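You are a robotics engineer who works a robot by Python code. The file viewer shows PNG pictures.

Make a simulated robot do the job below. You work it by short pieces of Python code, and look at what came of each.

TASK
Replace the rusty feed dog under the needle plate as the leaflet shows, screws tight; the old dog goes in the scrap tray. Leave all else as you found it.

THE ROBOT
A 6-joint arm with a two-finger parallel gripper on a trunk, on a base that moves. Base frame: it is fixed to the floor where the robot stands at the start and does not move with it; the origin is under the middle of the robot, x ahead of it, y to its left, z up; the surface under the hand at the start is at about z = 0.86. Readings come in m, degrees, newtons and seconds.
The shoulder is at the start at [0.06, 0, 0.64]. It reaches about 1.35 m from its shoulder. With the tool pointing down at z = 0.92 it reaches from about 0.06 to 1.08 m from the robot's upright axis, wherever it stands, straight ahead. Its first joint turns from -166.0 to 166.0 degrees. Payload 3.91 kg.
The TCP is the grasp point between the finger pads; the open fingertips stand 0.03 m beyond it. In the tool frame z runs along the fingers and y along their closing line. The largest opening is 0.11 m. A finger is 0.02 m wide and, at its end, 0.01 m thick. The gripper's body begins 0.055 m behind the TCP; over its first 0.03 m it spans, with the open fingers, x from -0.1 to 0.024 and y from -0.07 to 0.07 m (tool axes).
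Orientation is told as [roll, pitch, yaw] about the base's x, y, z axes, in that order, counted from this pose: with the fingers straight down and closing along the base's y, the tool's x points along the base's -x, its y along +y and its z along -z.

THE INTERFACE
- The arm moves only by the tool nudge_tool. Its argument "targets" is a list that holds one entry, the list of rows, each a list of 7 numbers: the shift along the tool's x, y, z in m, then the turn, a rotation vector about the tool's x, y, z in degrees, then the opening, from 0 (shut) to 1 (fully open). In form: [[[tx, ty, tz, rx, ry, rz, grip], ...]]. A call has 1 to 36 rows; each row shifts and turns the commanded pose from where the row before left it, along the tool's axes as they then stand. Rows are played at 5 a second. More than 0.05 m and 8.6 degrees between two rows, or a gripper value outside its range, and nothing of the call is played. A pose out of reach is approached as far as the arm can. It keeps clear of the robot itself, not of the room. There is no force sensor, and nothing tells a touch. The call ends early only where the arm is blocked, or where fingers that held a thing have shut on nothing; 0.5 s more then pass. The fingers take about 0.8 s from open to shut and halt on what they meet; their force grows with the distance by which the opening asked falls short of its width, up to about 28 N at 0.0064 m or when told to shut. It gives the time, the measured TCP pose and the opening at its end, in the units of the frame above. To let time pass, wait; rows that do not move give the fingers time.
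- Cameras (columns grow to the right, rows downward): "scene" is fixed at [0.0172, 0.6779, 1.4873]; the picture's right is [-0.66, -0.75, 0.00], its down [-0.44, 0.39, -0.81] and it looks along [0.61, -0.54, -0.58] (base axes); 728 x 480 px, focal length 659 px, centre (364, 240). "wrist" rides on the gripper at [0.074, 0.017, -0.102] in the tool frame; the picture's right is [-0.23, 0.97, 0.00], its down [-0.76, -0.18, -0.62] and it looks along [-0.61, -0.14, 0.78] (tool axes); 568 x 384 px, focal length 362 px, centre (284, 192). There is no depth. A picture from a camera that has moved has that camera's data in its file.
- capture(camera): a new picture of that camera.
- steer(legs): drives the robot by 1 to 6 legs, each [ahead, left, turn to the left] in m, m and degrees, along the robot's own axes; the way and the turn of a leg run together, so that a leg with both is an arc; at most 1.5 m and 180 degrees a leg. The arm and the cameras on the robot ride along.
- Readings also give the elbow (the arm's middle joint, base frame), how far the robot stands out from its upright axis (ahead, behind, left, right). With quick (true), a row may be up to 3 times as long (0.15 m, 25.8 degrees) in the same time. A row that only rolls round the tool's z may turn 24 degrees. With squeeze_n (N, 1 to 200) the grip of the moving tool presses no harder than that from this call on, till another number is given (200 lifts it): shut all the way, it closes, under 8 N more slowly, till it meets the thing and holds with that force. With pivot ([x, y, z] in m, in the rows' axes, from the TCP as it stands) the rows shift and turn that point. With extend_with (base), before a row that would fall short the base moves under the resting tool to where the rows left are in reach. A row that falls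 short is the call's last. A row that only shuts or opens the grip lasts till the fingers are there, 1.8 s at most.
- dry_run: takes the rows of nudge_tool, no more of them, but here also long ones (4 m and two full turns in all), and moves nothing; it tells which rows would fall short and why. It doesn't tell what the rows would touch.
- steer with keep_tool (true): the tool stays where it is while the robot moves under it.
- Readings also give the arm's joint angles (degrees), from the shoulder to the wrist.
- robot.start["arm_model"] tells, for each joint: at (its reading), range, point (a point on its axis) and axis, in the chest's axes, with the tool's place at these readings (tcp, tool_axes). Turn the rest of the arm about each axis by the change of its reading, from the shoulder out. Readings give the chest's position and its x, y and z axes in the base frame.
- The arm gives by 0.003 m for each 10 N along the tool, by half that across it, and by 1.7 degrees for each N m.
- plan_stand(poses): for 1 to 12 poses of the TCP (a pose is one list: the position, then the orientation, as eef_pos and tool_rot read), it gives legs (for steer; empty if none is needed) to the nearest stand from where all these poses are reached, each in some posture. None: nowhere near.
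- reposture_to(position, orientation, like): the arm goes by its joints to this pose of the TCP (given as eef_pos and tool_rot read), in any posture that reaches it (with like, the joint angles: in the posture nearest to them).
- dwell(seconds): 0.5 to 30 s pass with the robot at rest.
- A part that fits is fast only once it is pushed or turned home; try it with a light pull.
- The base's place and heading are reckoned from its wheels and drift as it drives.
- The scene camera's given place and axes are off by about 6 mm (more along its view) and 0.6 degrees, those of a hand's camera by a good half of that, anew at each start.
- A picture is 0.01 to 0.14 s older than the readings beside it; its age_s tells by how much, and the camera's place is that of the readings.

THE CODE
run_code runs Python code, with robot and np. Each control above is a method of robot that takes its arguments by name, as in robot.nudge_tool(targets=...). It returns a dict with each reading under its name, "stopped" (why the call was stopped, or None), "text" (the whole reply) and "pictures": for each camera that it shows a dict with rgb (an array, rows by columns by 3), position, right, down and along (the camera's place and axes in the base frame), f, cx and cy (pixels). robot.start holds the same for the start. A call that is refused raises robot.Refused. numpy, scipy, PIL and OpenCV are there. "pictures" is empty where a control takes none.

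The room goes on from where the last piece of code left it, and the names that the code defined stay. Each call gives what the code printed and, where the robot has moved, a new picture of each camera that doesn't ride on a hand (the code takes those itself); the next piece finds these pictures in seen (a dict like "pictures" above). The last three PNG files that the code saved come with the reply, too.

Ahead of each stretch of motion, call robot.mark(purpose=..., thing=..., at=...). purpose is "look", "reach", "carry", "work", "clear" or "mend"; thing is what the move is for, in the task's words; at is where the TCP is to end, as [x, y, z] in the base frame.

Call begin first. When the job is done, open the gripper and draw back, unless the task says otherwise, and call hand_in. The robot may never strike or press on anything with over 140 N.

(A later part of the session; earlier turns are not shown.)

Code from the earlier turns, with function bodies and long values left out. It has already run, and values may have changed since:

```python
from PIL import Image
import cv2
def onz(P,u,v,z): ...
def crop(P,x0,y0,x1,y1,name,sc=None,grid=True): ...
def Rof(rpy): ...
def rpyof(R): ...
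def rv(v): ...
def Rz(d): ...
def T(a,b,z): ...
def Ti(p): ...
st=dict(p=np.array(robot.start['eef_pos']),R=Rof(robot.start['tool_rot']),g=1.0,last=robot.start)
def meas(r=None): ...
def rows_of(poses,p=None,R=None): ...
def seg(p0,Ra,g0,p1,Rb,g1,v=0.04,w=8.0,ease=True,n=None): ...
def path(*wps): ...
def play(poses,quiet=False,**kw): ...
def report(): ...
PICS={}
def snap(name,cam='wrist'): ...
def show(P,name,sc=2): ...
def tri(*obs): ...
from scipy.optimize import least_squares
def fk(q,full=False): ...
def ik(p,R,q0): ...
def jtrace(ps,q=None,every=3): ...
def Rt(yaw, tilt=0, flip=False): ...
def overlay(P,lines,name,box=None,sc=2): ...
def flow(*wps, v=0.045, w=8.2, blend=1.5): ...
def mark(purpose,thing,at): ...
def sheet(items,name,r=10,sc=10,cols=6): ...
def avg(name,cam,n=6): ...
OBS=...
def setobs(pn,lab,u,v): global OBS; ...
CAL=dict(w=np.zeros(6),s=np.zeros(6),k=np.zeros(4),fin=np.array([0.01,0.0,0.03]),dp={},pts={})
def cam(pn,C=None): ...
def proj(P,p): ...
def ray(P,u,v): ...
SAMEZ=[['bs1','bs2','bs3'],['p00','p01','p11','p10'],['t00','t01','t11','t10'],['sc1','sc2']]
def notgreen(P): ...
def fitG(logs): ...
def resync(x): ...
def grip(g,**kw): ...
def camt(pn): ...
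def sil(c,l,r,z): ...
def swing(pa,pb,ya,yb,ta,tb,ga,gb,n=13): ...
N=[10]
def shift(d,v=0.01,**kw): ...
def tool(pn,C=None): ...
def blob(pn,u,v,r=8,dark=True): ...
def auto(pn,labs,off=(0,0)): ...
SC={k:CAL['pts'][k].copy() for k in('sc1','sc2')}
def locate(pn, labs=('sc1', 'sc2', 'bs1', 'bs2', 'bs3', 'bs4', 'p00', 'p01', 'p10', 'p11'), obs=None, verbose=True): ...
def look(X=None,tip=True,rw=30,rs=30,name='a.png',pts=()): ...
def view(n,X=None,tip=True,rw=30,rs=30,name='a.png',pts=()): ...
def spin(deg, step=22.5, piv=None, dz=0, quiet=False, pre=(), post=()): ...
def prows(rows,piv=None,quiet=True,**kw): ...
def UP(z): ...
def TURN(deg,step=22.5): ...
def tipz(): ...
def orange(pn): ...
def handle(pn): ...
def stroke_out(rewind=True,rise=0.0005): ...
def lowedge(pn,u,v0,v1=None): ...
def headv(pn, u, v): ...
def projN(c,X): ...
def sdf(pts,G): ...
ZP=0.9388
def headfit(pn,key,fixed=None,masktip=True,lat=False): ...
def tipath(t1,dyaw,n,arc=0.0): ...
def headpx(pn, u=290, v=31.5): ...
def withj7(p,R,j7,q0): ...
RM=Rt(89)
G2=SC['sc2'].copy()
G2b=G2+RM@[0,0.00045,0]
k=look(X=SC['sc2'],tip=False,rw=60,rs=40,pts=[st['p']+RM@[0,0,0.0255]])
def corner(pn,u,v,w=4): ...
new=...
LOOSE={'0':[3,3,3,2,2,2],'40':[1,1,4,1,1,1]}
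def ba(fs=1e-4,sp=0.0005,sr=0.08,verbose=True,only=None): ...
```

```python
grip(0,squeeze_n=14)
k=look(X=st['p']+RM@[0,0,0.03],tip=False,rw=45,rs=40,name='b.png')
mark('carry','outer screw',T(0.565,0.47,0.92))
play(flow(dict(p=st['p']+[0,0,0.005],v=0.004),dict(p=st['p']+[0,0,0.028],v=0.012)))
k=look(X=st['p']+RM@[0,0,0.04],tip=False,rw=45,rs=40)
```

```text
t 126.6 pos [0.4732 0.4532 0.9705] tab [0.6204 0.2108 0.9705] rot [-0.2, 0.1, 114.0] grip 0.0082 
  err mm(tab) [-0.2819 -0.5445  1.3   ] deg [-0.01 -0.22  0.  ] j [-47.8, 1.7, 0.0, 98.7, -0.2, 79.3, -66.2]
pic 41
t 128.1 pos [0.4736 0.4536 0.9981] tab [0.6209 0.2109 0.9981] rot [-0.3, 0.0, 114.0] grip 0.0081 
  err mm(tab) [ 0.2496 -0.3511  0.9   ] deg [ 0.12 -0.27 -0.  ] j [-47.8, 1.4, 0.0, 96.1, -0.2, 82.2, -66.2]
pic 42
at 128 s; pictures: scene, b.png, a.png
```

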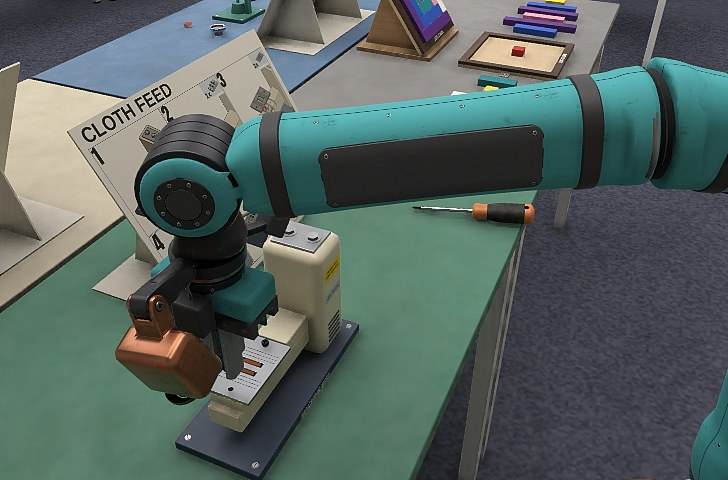

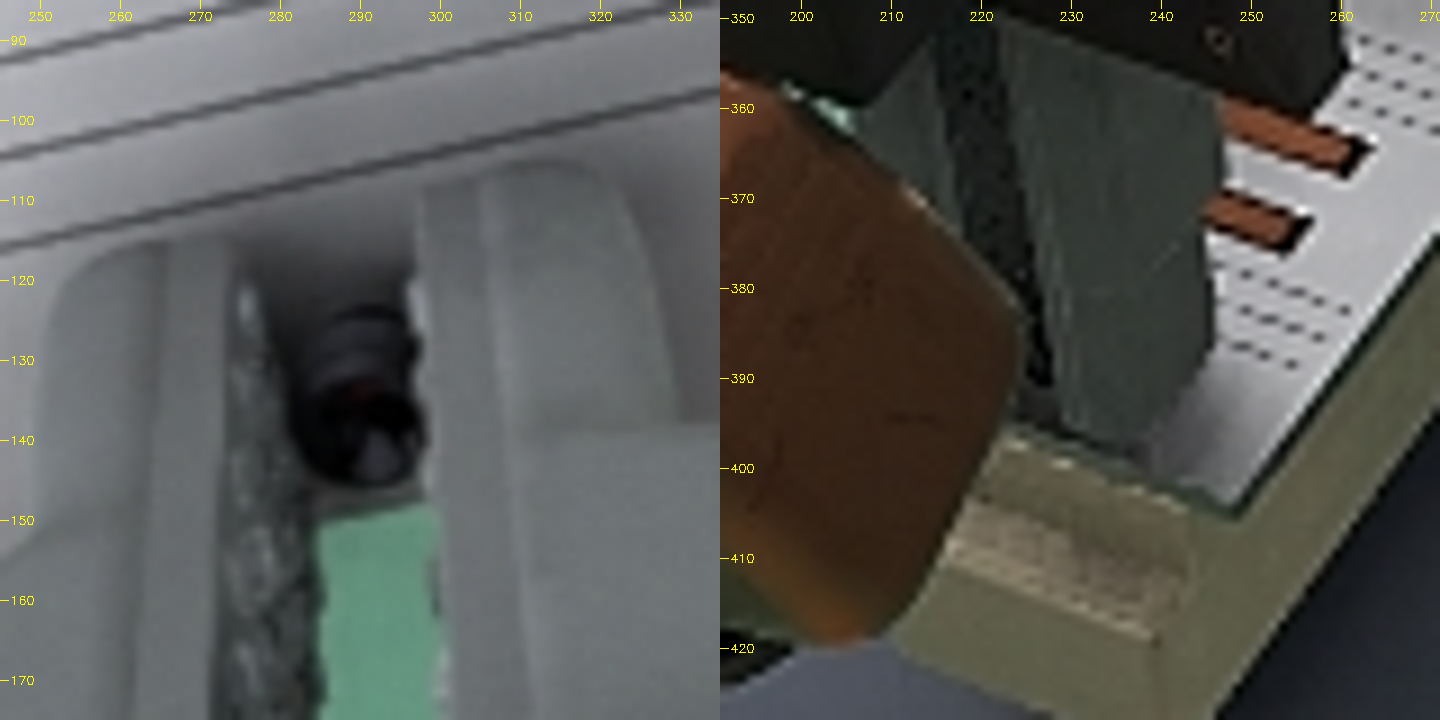

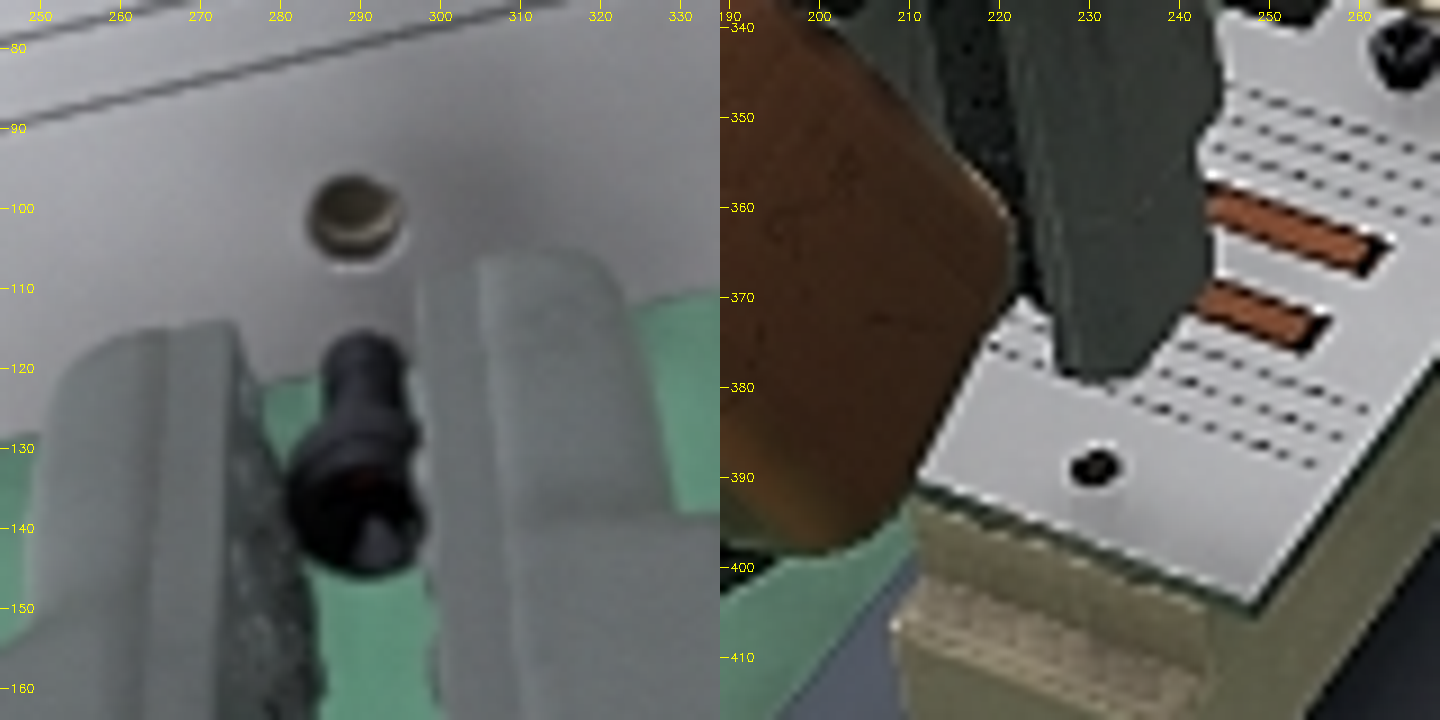

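```python
c=camt('w42')
for z in (0.025,0.035,0.04,0.045): print(z,proj(c,[0,0,z]))
HA=onz(cam('w1'),382.4,59.7,0.882); HB=onz(cam('w1'),412.3,58.5,0.882); print(Ti(HA),Ti(HB))
mark('carry','outer screw',HB+[0,0,0.031])
play(flow(dict(p=T(0.59,0.33,0.995)),dict(p=HB+[0,0,0.068],v=0.04)))
k=look(X=st['p']+RM@[0,0,0.05],tip=False,rw=60,rs=40,pts=[HA,HB]); show(PICS['w'+k],'b.png')
```

```text
0.025 [290.676  135.7638]
0.035 [290.3302 124.4008]
0.04 [290.1696 119.1241]
0.045 [290.0165 114.0921]
[0.5593 0.435  0.882 ] [0.56   0.4691 0.882 ]
t 130.1 pos [0.309  0.6612 0.9522] tab [0.5595 0.4687 0.9522] rot [-0.3, 0.2, 114.0] grip 0.0081 
  err mm(tab) [-0.4659 -0.3932  2.2   ] deg [-0.06 -0.36  0.  ] j [-69.5, 10.8, 0.0, 89.6, -0.3, 79.4, -44.4]
pic 43
at 130 s; pictures: scene, a.png, b.png
```

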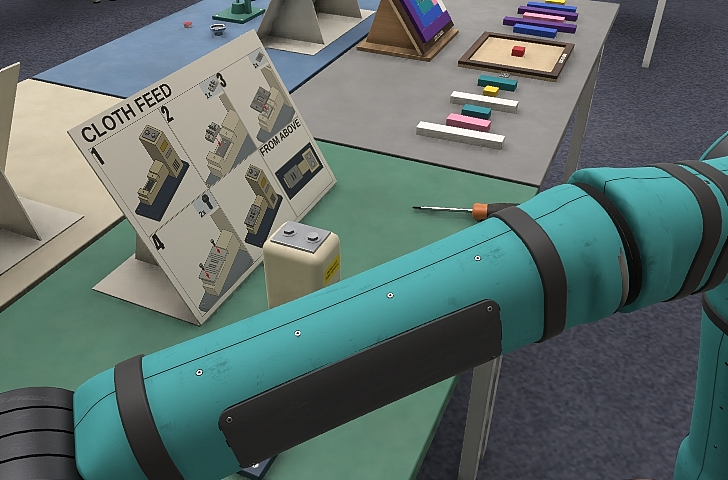

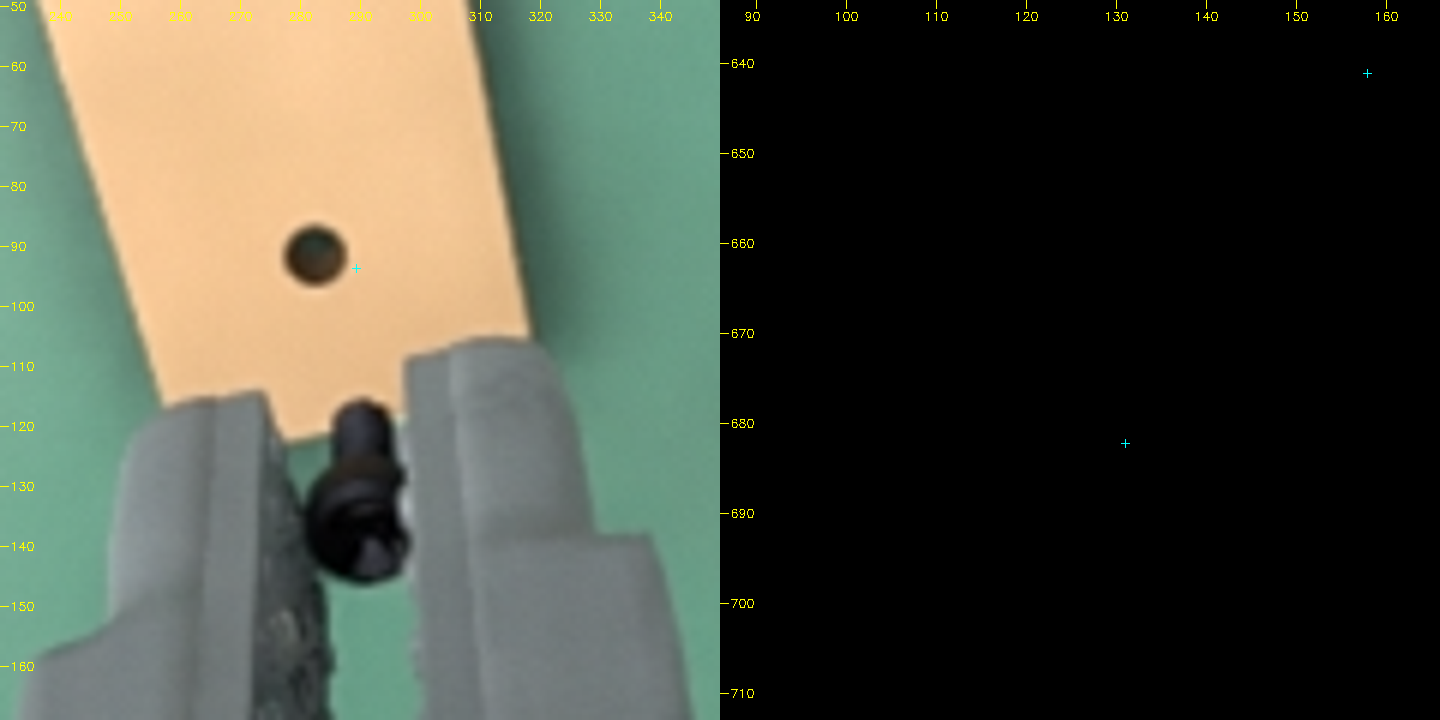

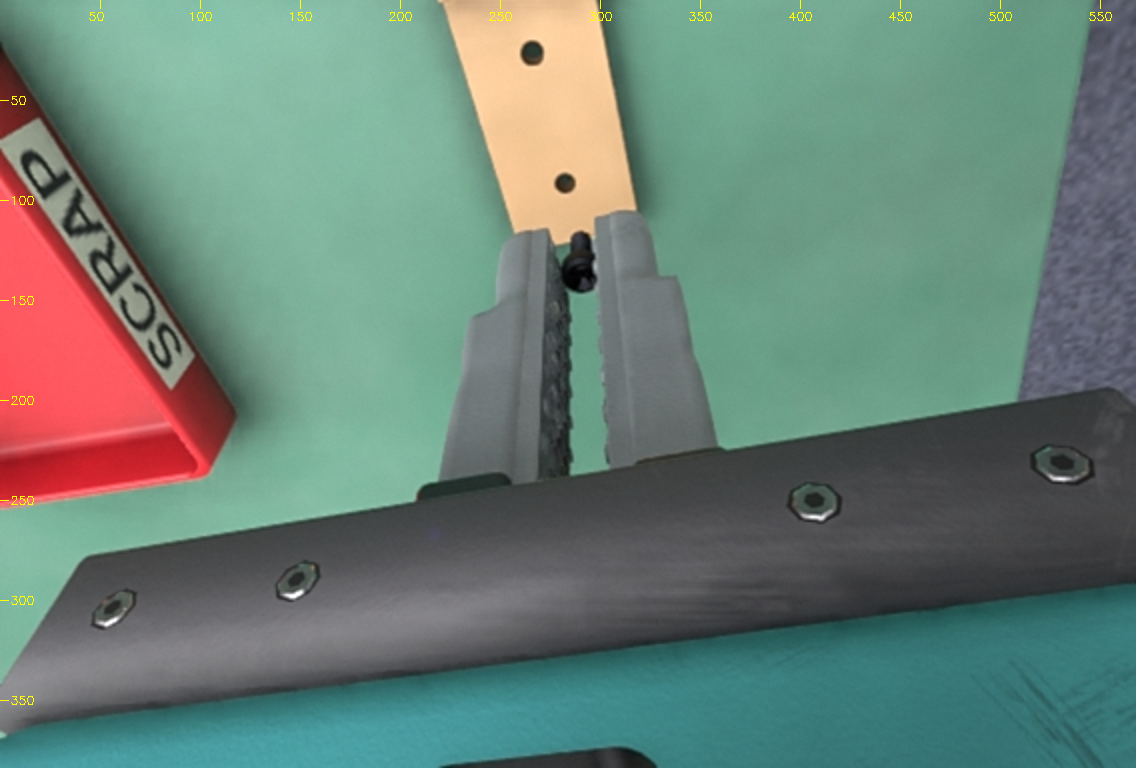

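```python
from scipy.ndimage import map_coordinates
def ellipse(pn,u,v,r0,r1,angs=np.arange(0,360,10),dark=True,ch=None):
    a=PICS[pn]['rgb'].astype(float); g=a.mean(2) if ch is None else a[...,ch]
    for it in range(3):
        P=[]
        for t in np.radians(angs):
            rr=np.arange(r0,r1,0.1); pr=map_coordinates(g,[v+rr*np.sin(t)-.5,u+rr*np.cos(t)-.5],order=3,mode='nearest'); d=np.gradient(pr)*(1 if dark else -1); r=rr[d.argmax()]; P.append([u+r*np.cos(t),v+r*np.sin(t)])
        P=np.array(P); s=least_squares(lambda x:np.hypot(*((P-x[:2])*[1,x[3]]).T)-x[2],[u,v,(r0+r1)/2,1],loss='soft_l1',f_scale=0.3); u,v=s.x[:2]
    return s.x.round(2)
for pn,l,uv in(('w43','hB',(282.5,91.5)),('w43','hA',(266,26.5))):
    e=ellipse(pn,*uv,3,9); print(e); setobs(pn,l,*e[:2])
setobs('w1','hA',*blob('w1',382.4,59.7,5)); setobs('w1','hB',*blob('w1',412.3,58.5,5)); SAMEZ.append(['hA','hB'])
ba(only=['hA','hB'])
STIP=np.array([0.0,0.0001,0.0395])
HB=CAL['pts']['hB']
play(flow(dict(p=HB+[0,0,0.006]-RM@STIP,v=0.015)))
def lookw(X,r=40,pts=(),name='a.png'):
    n=str(N[0]);N[0]+=1; snap('w'+n);snap('s'+n,'scene'); c=cam('w'+n); u,v=proj(c,X).round().astype(int); sc=int(900/(2*r)); crop(c,u-r,v-r,u+r,v+r,'_t.bmp',sc); a=np.array(Image.open('_t.bmp'))
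    for q in pts:
        uv=proj(c,q); print('pt px',uv.round(2)); cv2.drawMarker(a,tuple(map(int,((uv-[u-r,v-r])*sc).round())),(0,255,255),0,8,1)
    Image.fromarray(a).save(name); print('pic',n); return n
k=lookw(HB,pts=[HB,st['p']+RM@STIP])
```

```text
[282.62  91.68   5.17   1.04]
[266.19  26.71   5.81   0.92]
cost 48.127286243446505 n 180
w [ 0.0014 -0.0028 -0.0075 -0.0218 -0.0866  0.0463] +- [0.0004 0.0002 0.0008 0.0806 0.0708 0.0676]
s [ 0.0037 -0.0061 -0.0021 -0.0677  0.6159 -0.0048] +- [0.0011 0.0009 0.0014 0.0665 0.0678 0.0867]
k [-0. -0. -0.  0.] +- [0.0001 0.0001 0.0001 0.0001]
fin [0.0094 0.0009 0.0289] +- [0.0001 0.0001 0.0008]
9 [-0.1  0.  -0.1] [-0.  0.  0.]
10 [-0.1  0.3  0.3] [-0.02  0.01 -0.  ]
11 [ 0.2 -0.1  0.3] [ 0.01 -0.02  0.01]
39 [ 0.  -0.6  0.2] [-0.01  0.04  0.04]
40 [0.7 0.2 0. ] [0.01 0.01 0.03]
43 [0.1 0.3 0.1] [ 0.01 -0.    0.  ]
hA [0.5643 0.4386 0.8677] [0.5 1.  3.2]
hB [0.5648 0.4735 0.8677] [0.4 1.5 3.2]
[]
t 131.3 pos [0.3134 0.6685 0.916 ] tab [0.5666 0.4734 0.916 ] rot [-0.3, 0.1, 114.0] grip 0.0081 
  err mm(tab) [ 1.6561 -0.0805  2.8188] deg [ 0.03 -0.31  0.  ] j [-69.4, 11.9, 0.0, 92.0, -0.2, 75.8, -44.5]
pt px [290.23 113.48]
pt px [290.42 119.51]
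pic 44
at 131 s; pictures: scene, a.png
```

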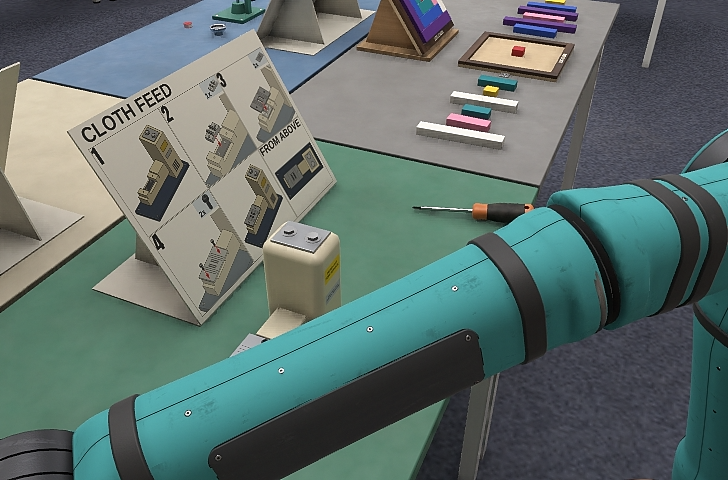

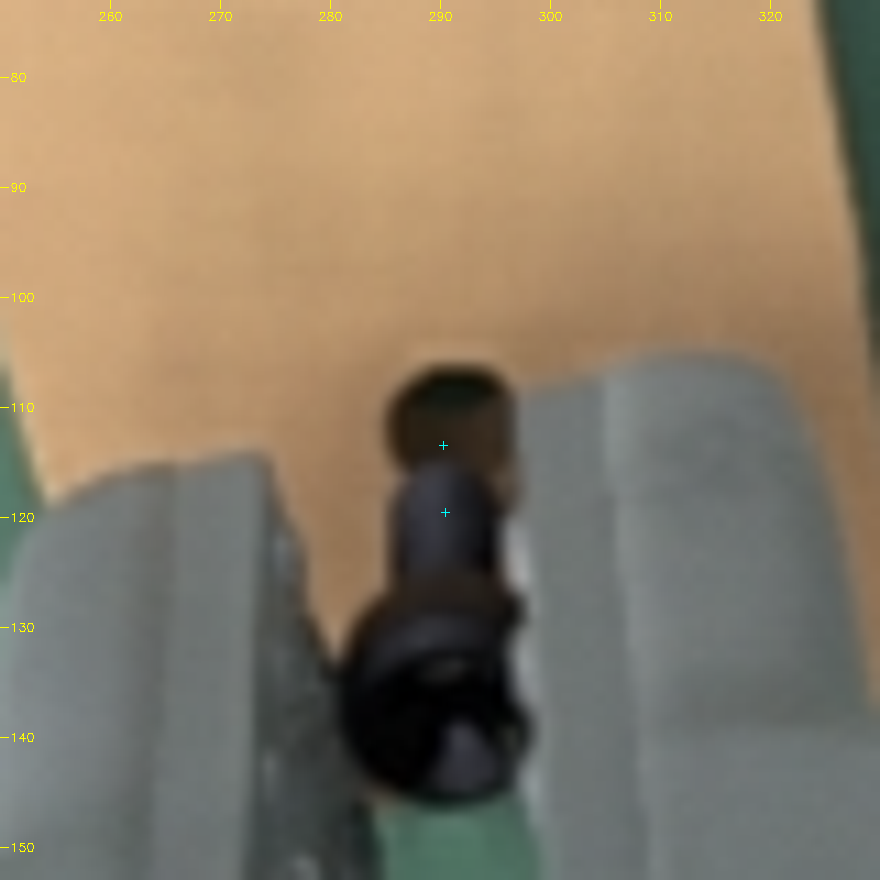

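```python
e=ellipse('w44',291.3,112,4,8.5,angs=np.arange(140,330,10)); print(e); setobs('w44','hB',*e[:2])
e=ellipse('w44',*proj(cam('w44'),CAL['pts']['hA']),4,10); print(e); setobs('w44','hA',*e[:2])
show(PICS['w44'],'b.png')
new=[('w44','ktr',0,0)]
ba(only=['hA','hB','k00'])
tp,tR=tool('w44'); print(tR.T@(CAL['pts']['hB']-tp))
```

```text
[291.5  111.99   6.39   1.1 ]
[272.67  35.83   7.24   0.96]
cost 49.00903261438062 n 184
w [ 0.0014 -0.0028 -0.0074 -0.0114 -0.076   0.0322] +- [0.0004 0.0002 0.0008 0.0802 0.0704 0.066 ]
s [ 0.0037 -0.0061 -0.0021 -0.066   0.614  -0.0178] +- [0.0011 0.0009 0.0014 0.0667 0.0678 0.0857]
k [-0. -0.  0.  0.] +- [0.0001 0.0001 0.0001 0.0001]
fin [0.0094 0.0009 0.0289] +- [0.0001 0.0001 0.0008]
10 [-0.2  0.3  0.3] [-0.02  0.01 -0.  ]
11 [ 0.1 -0.1  0.3] [ 0.   -0.01  0.02]
39 [-0.  -0.6  0.2] [-0.01  0.04  0.04]
40 [ 0.6  0.2 -0. ] [0.   0.01 0.03]
43 [-0.1  0.1  0. ] [0.   0.01 0.  ]
44 [0.4 0.2 0.2] [ 0.01 -0.    0.  ]
hA [0.564  0.4384 0.8679] [0.4 0.8 2.7]
hB [0.5645 0.4732 0.8679] [0.4 1.2 2.6]
k00 [0.5443 0.3219 0.8727] [0.5 0.5 1. ]
[]
[0.0006 0.0008 0.0455]
at 131 s; pictures: b.png
```

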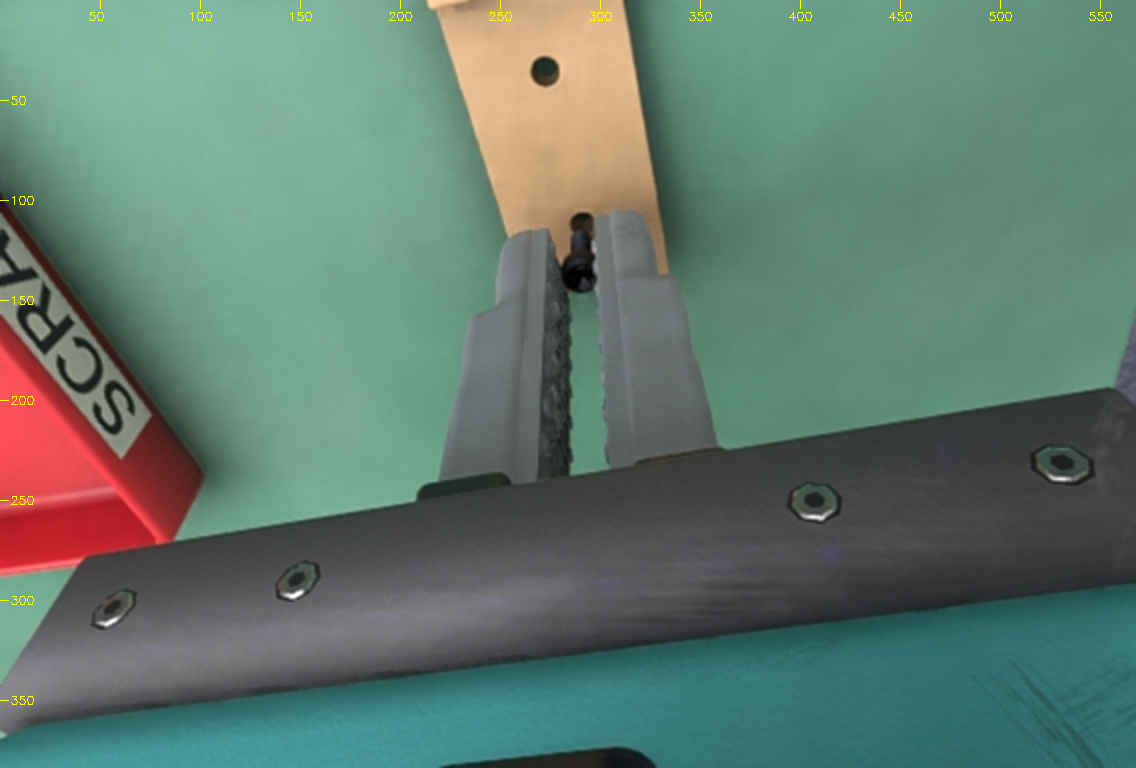

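```python
def tshift(d,v=0.004,**kw): return play(path(dict(p=st['p']+st['R']@np.array(d),v=v)),**kw)
tshift([0.0005,0.0006,0.0058])
k=lookw(st['p']+RM@STIP,r=25,pts=[st['p']+RM@STIP])
print(ellipse('w'+k,*proj(cam('w'+k),CAL['pts']['hA']),4,10),proj(cam('w'+k),CAL['pts']['hA']))
```

```text
t 132.1 pos [0.3104 0.6663 0.9084] tab [0.5629 0.4727 0.9084] rot [-0.3, 0.1, 114.0] grip 0.0081 
  err mm(tab) [-1.3839 -0.3171  1.0188] deg [ 0.03 -0.31  0.  ] j [-69.5, 11.9, 0.0, 92.7, -0.2, 75.1, -44.5]
pt px [290.42 119.49]
pic 45
[270.25  43.39   7.48   0.97] [270.3206  42.7234]
at 132 s; pictures: scene, a.png
```

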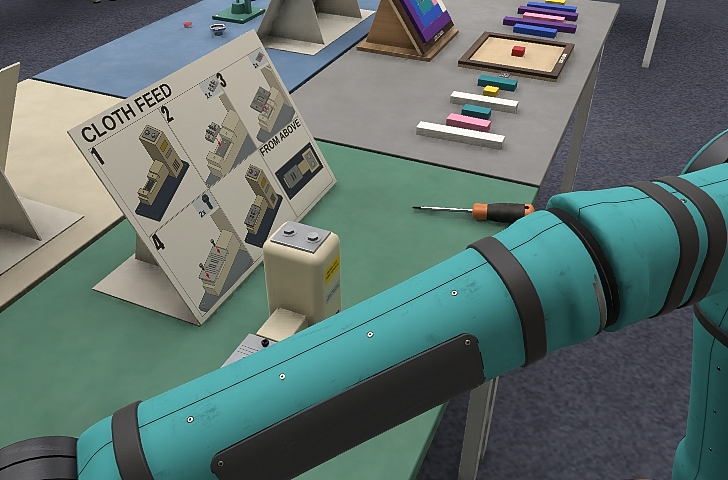

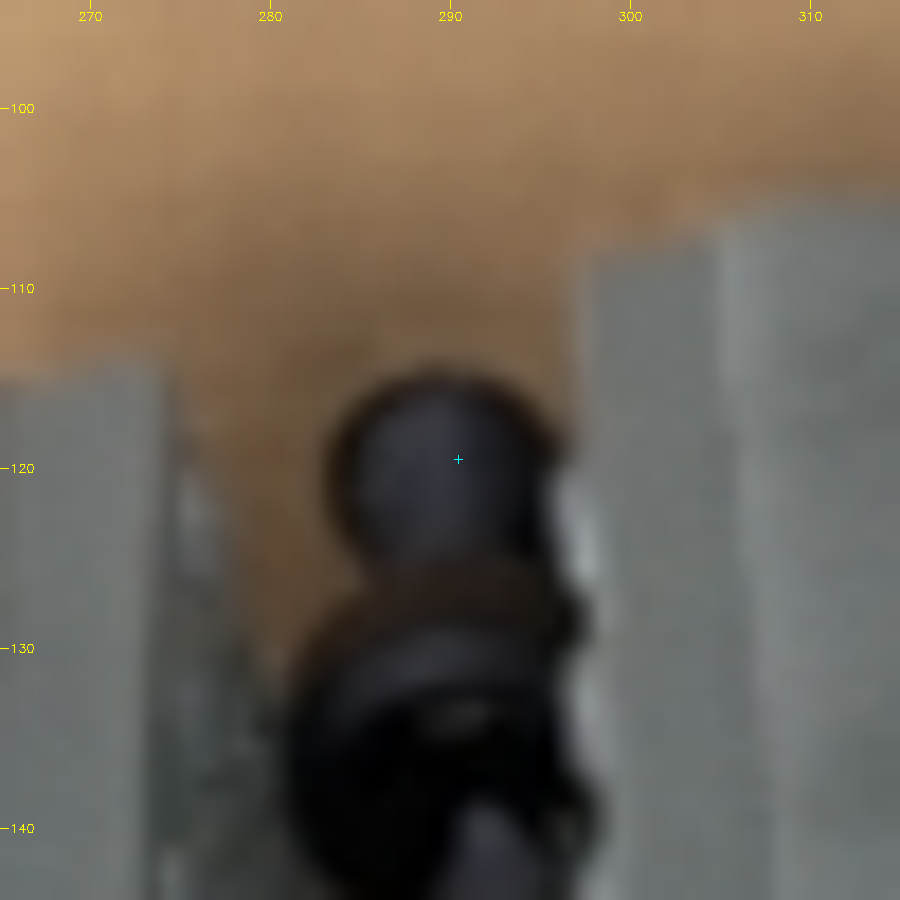

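```python
tshift([-0.0001,-0.0002,0.0065])
k=lookw(st['p']+RM@STIP,r=35,pts=[st['p']+RM@STIP,CAL['pts']['hB']])
print(ellipse('w'+k,*proj(cam('w'+k),CAL['pts']['hA']),4,10),proj(cam('w'+k),CAL['pts']['hA']))
```

```text
t 132.9 pos [0.3122 0.6671 0.9026] tab [0.5649 0.4727 0.9026] rot [-0.3, 0.1, 114.0] grip 0.0081 
  err mm(tab) [ 0.3838 -0.4493  1.7188] deg [ 0.03 -0.31  0.  ] j [-69.5, 12.1, 0.0, 93.2, -0.2, 74.5, -44.5]
pt px [290.42 119.49]
pt px [290.53 126.65]
pic 46
[269.02  45.77   7.76   0.96] [270.2721  47.4899]
at 133 s; pictures: scene, a.png
```

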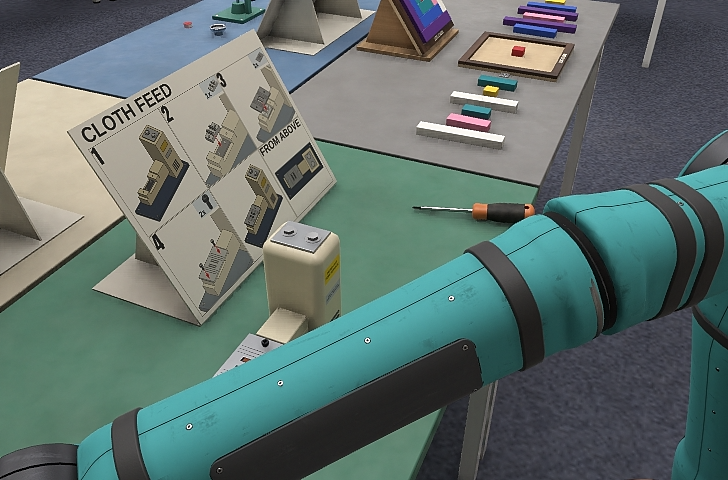

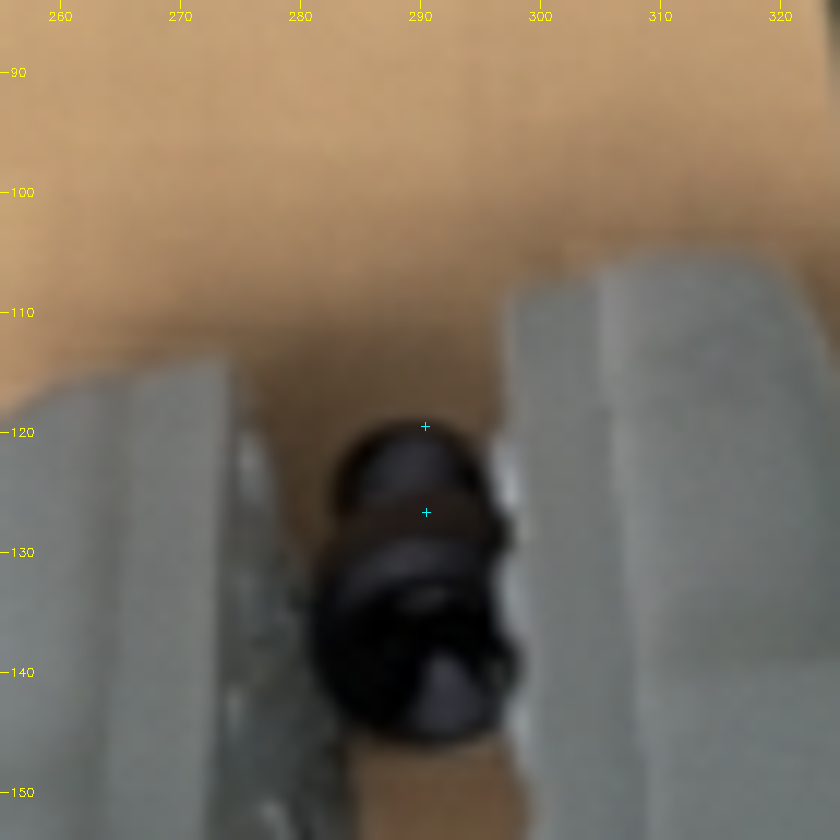

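```python
PB=st['p'].copy()
mark('clear','outer screw',PB+[0,0,0.03])
grip(0.17)
k=lookw(st['p']+RM@STIP,r=35,name='b.png')
G1=CAL['pts']['sc1'].copy(); G1[2]=0.9692; G1+=T(-0.0004,0,0)
mark('reach','inner screw',G1)
play(flow(dict(p=PB+[0,0,0.035],v=0.03),dict(p=T(0.595,0.30,0.995)),dict(p=G1+[0,0.0,0.028]),dict(p=G1+[0,0,0.009],v=0.015)))
k=lookw(G1+RM@[0,0,0.0255],r=60,pts=[G1+RM@[0,0,0.0255]])
```

```text
t 133.5 pos [0.3125 0.6673 0.9029] tab [0.5652 0.4727 0.9029] rot [-0.2, 0.1, 114.0] grip 0.0191 
  err mm(tab) [ 0.7402 -0.3948  2.0188] deg [-0.01 -0.22  0.  ] j [-69.5, 12.1, 0.0, 93.1, -0.2, 74.6, -44.5]
pic 47
t 136.3 pos [0.5032 0.3869 0.9812] tab [0.6196 0.138  0.9812] rot [-0.2, 0.1, 114.0] grip 0.0191 
  err mm(tab) [ 0.4419 -1.4571  3.    ] deg [-0.01 -0.22  0.  ] j [-41.3, -0.7, 0.0, 100.3, -0.1, 80.3, -72.7]
pt px [290.37 124.82]
pic 48
at 136 s; pictures: scene, b.png, a.png
```

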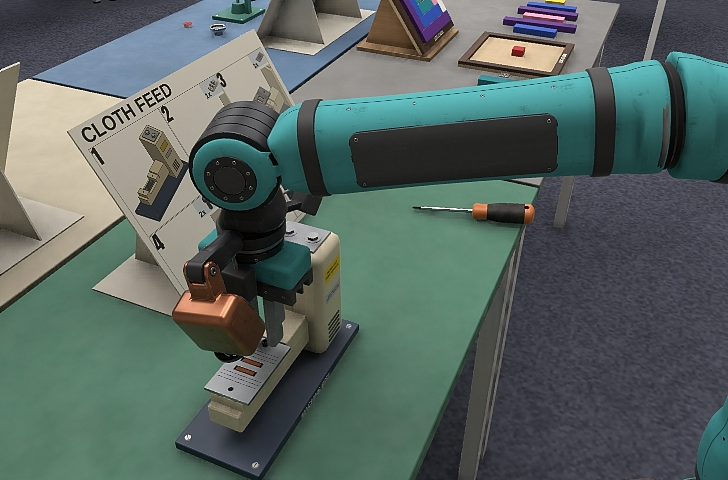

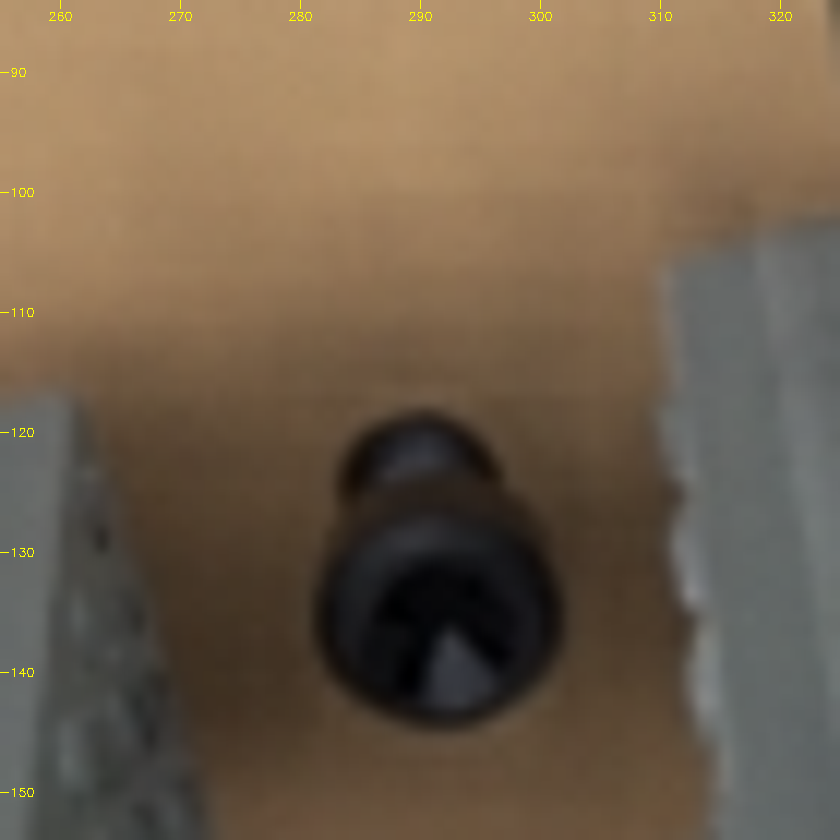

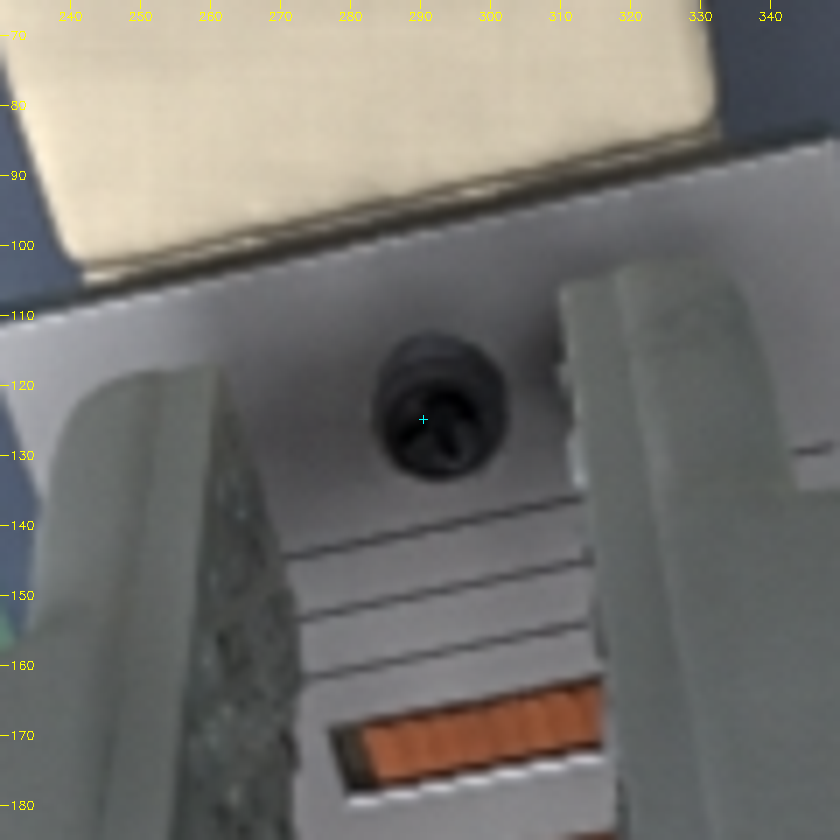

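```python
tshift([0.0,0.0010,0.009],v=0.006)
k=lookw(st['p']+RM@[0,0,0.0255],r=40,pts=[st['p']+RM@[0,0,0.0255]],name='c.png')
grip(0)
G1c=st['p'].copy(); HA=CAL['pts']['hA']
mark('carry','inner screw',HA+[0,0,0.033])
play(flow(dict(p=st['p']+[0,0,0.005],v=0.004),dict(p=st['p']+[0,0,0.024],v=0.012)))
k=lookw(st['p']+RM@STIP,r=40,pts=[st['p']+RM@STIP],name='b.png')
if st['last']['grip_width']>0.007:
    play(flow(dict(p=T(0.585,0.31,0.99)),dict(p=HA+[0,0,0.03]-RM@STIP,v=0.04),dict(p=HA+[0,0,0.005]-RM@STIP+T(-0.0003,0,0),v=0.015)))
    k=lookw(HA,pts=[HA,st['p']+RM@STIP])
```

```text
t 137.3 pos [0.5017 0.3877 0.9708] tab [0.6185 0.1393 0.9708] rot [-0.2, 0.1, 114.0] grip 0.0191 
  err mm(tab) [ 0.4204 -0.1156  1.6   ] deg [-0.01 -0.22  0.  ] j [-41.4, -0.8, 0.0, 101.3, -0.2, 79.2, -72.6]
pt px [290.67 135.02]
pic 49
t 138.2 pos [0.5033 0.3875 0.9733] tab [0.6199 0.1385 0.9733] rot [-0.1, 0.1, 114.0] grip 0.0079 
  err mm(tab) [ 1.7859 -0.9731  4.1   ] deg [-0.05 -0.13  0.  ] j [-41.3, -0.7, 0.0, 101.2, -0.1, 79.4, -72.6]
t 139.8 pos [0.5013 0.3895 0.9972] tab [0.6189 0.1411 0.9972] rot [0.1, 0.2, 114.0] grip 0.0079 
  err mm(tab) [0.8185 1.6848 4.    ] deg [-0.22  0.01 -0.  ] j [-41.4, -0.9, 0.0, 98.9, -0.2, 82.0, -72.5]
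pt px [290.42 119.49]
pic 50
t 142.3 pos [0.3242 0.6354 0.9142] tab [0.5624 0.4389 0.9142] rot [-0.2, -0.2, 114.0] grip 0.0079 
  err mm(tab) [-1.4571  0.4072  1.7765] deg [ 0.26 -0.1  -0.  ] j [-67.5, 9.5, 0.0, 95.2, -0.1, 74.9, -46.5]
pt px [289.64 114.59]
pt px [290.42 119.49]
pic 51
at 142 s; pictures: scene, c.png, b.png, a.png
```

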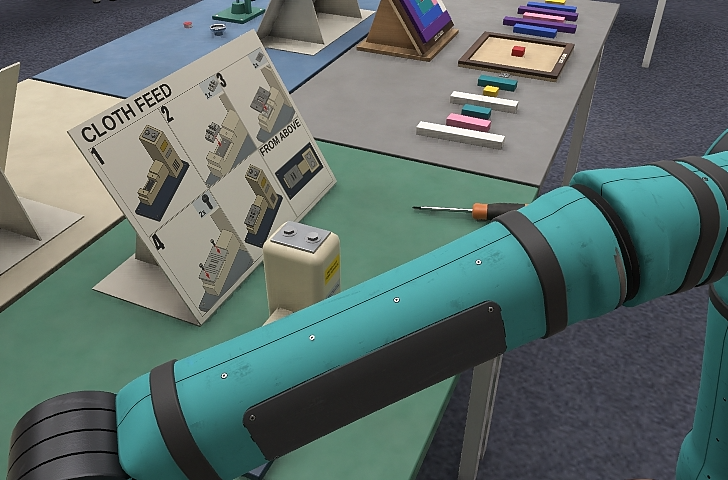

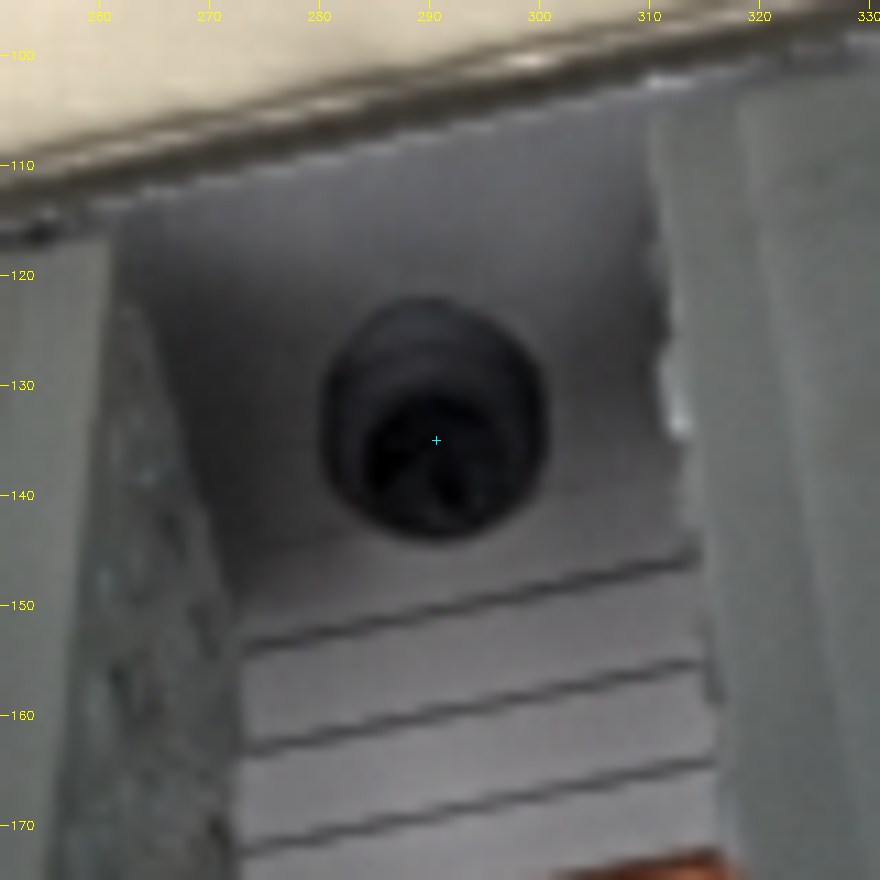

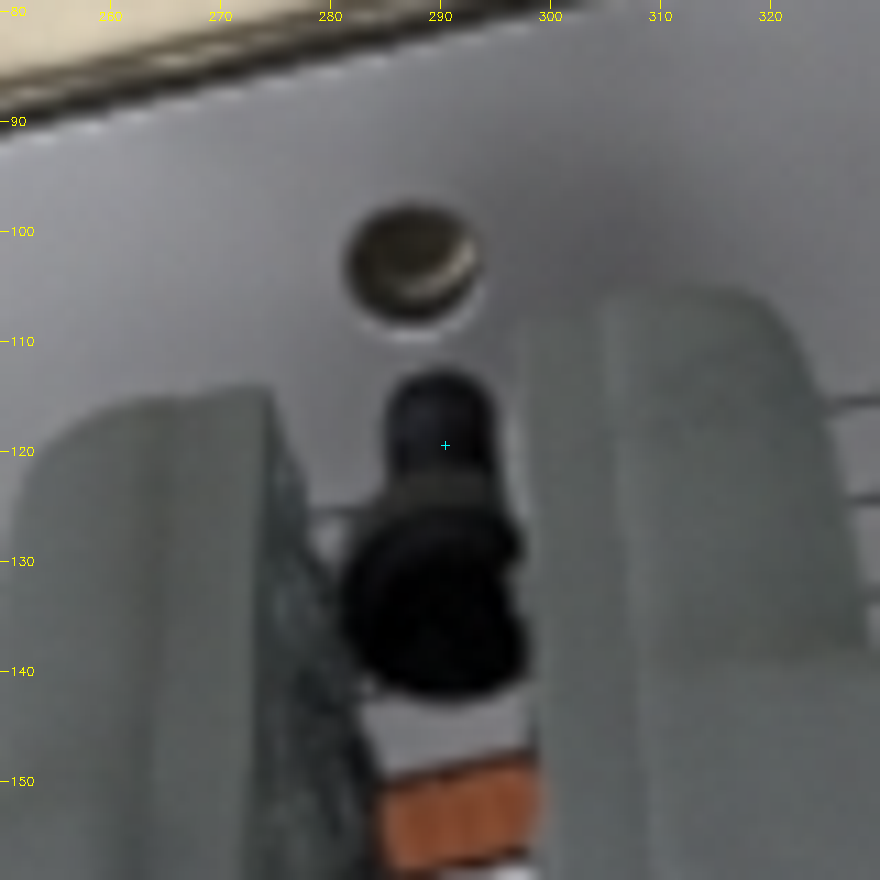

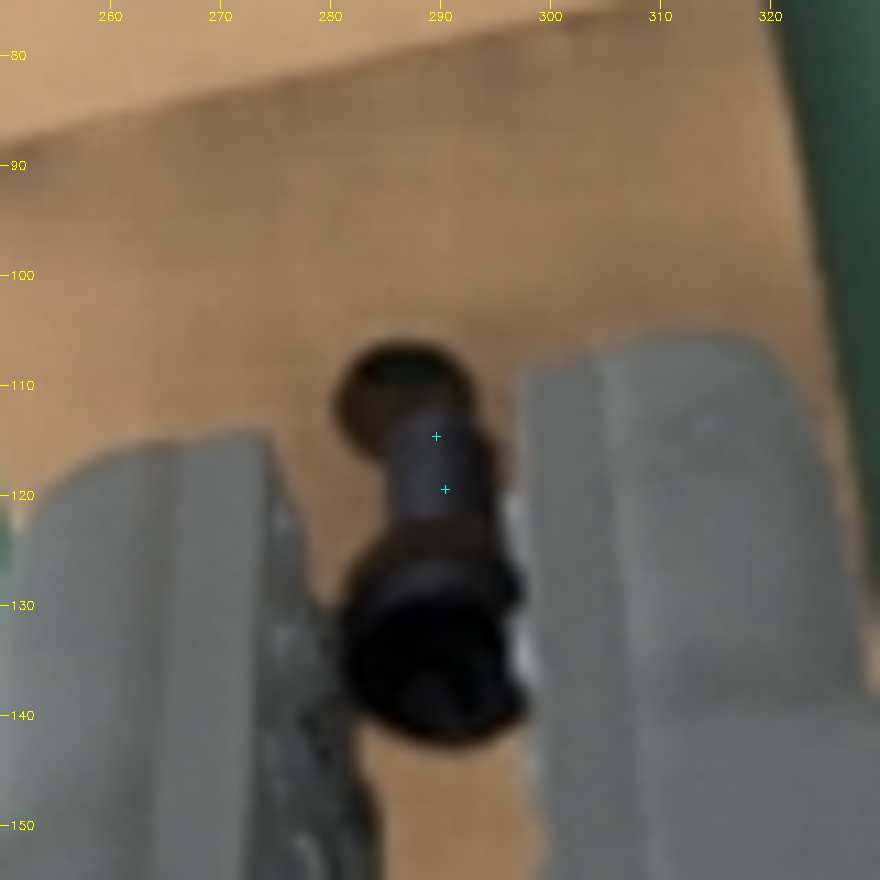

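```python
c=camt('w51'); h=onz(c,286.7,111.7,0.0452); t=onz(c,290.1,117.2,0.0407); print(h,t)
tshift(h-t-[0,0,0.0005])
k=lookw(st['p']+RM@STIP,r=25,pts=[st['p']+RM@t])
```

```text
[ 0.0014 -0.0013  0.0452] [0.0005 0.0001 0.0407]
t 143.1 pos [0.3266 0.6362 0.9101] tab [0.5649 0.4386 0.9101] rot [-0.1, -0.3, 114.0] grip 0.0079 
  err mm(tab) [-0.2914  0.9911  1.6765] deg [ 0.31  0.03 -0.  ] j [-67.3, 9.7, 0.0, 95.5, 0.0, 74.5, -46.7]
pt px [290.1 117.2]
pic 52
at 143 s; pictures: scene, a.png
```

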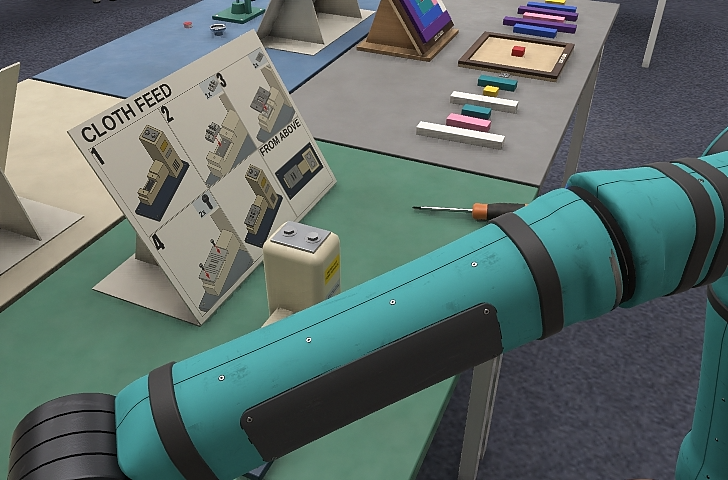

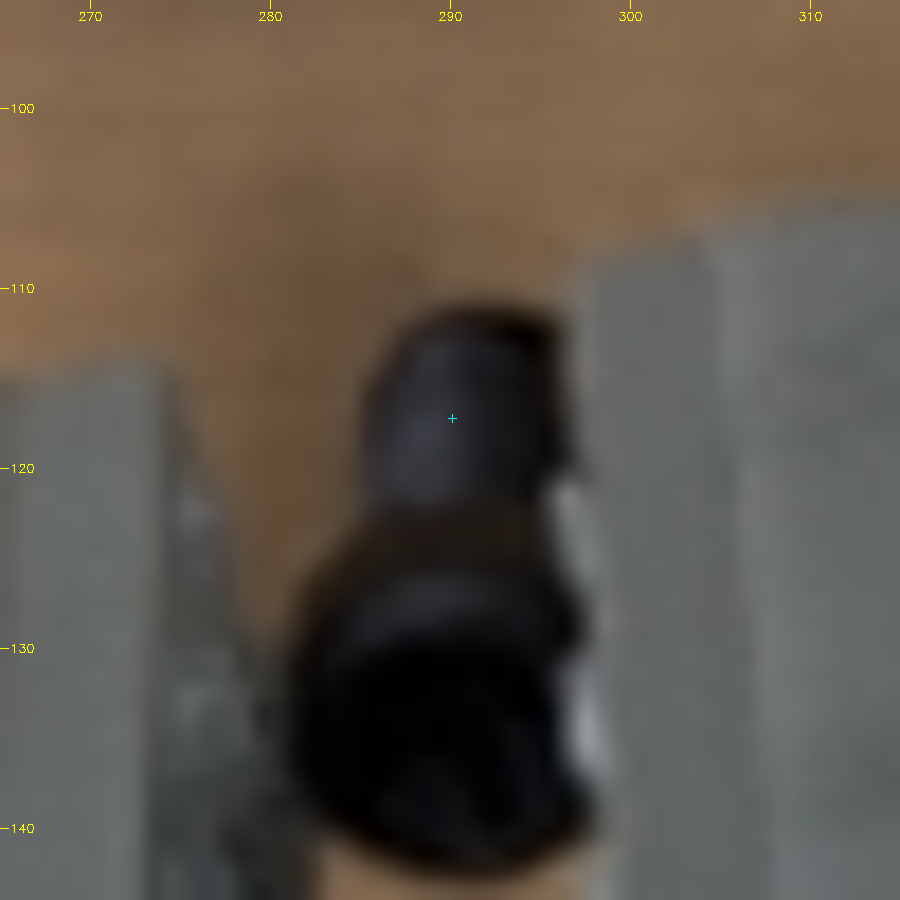

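```python
def trows(ds,g=None,**kw):
    p=st['p'].copy(); ps=[]
    for d in ds: p=p+st['R']@np.array(d); ps.append((p,st['R'],st['g'] if g is None else g))
    return play(ps,**kw)
trows([[0,0.0006,0.0002],[0,0,0.002],[0,0,0.003],[0,0,0.002]])
k=lookw(st['p']+RM@STIP,r=35,pts=[st['p']+RM@t])
```

```text
t 144.2 pos [0.3278 0.6369 0.9043] tab [0.5663 0.4387 0.9043] rot [-0.1, -0.3, 114.0] grip 0.0079 
  err mm(tab) [1.6919 1.1079 3.0765] deg [ 0.31  0.03 -0.  ] j [-67.3, 9.8, 0.0, 96.0, 0.0, 73.8, -46.7]
pt px [290.1 117.2]
pic 53
at 144 s; pictures: scene, a.png
```

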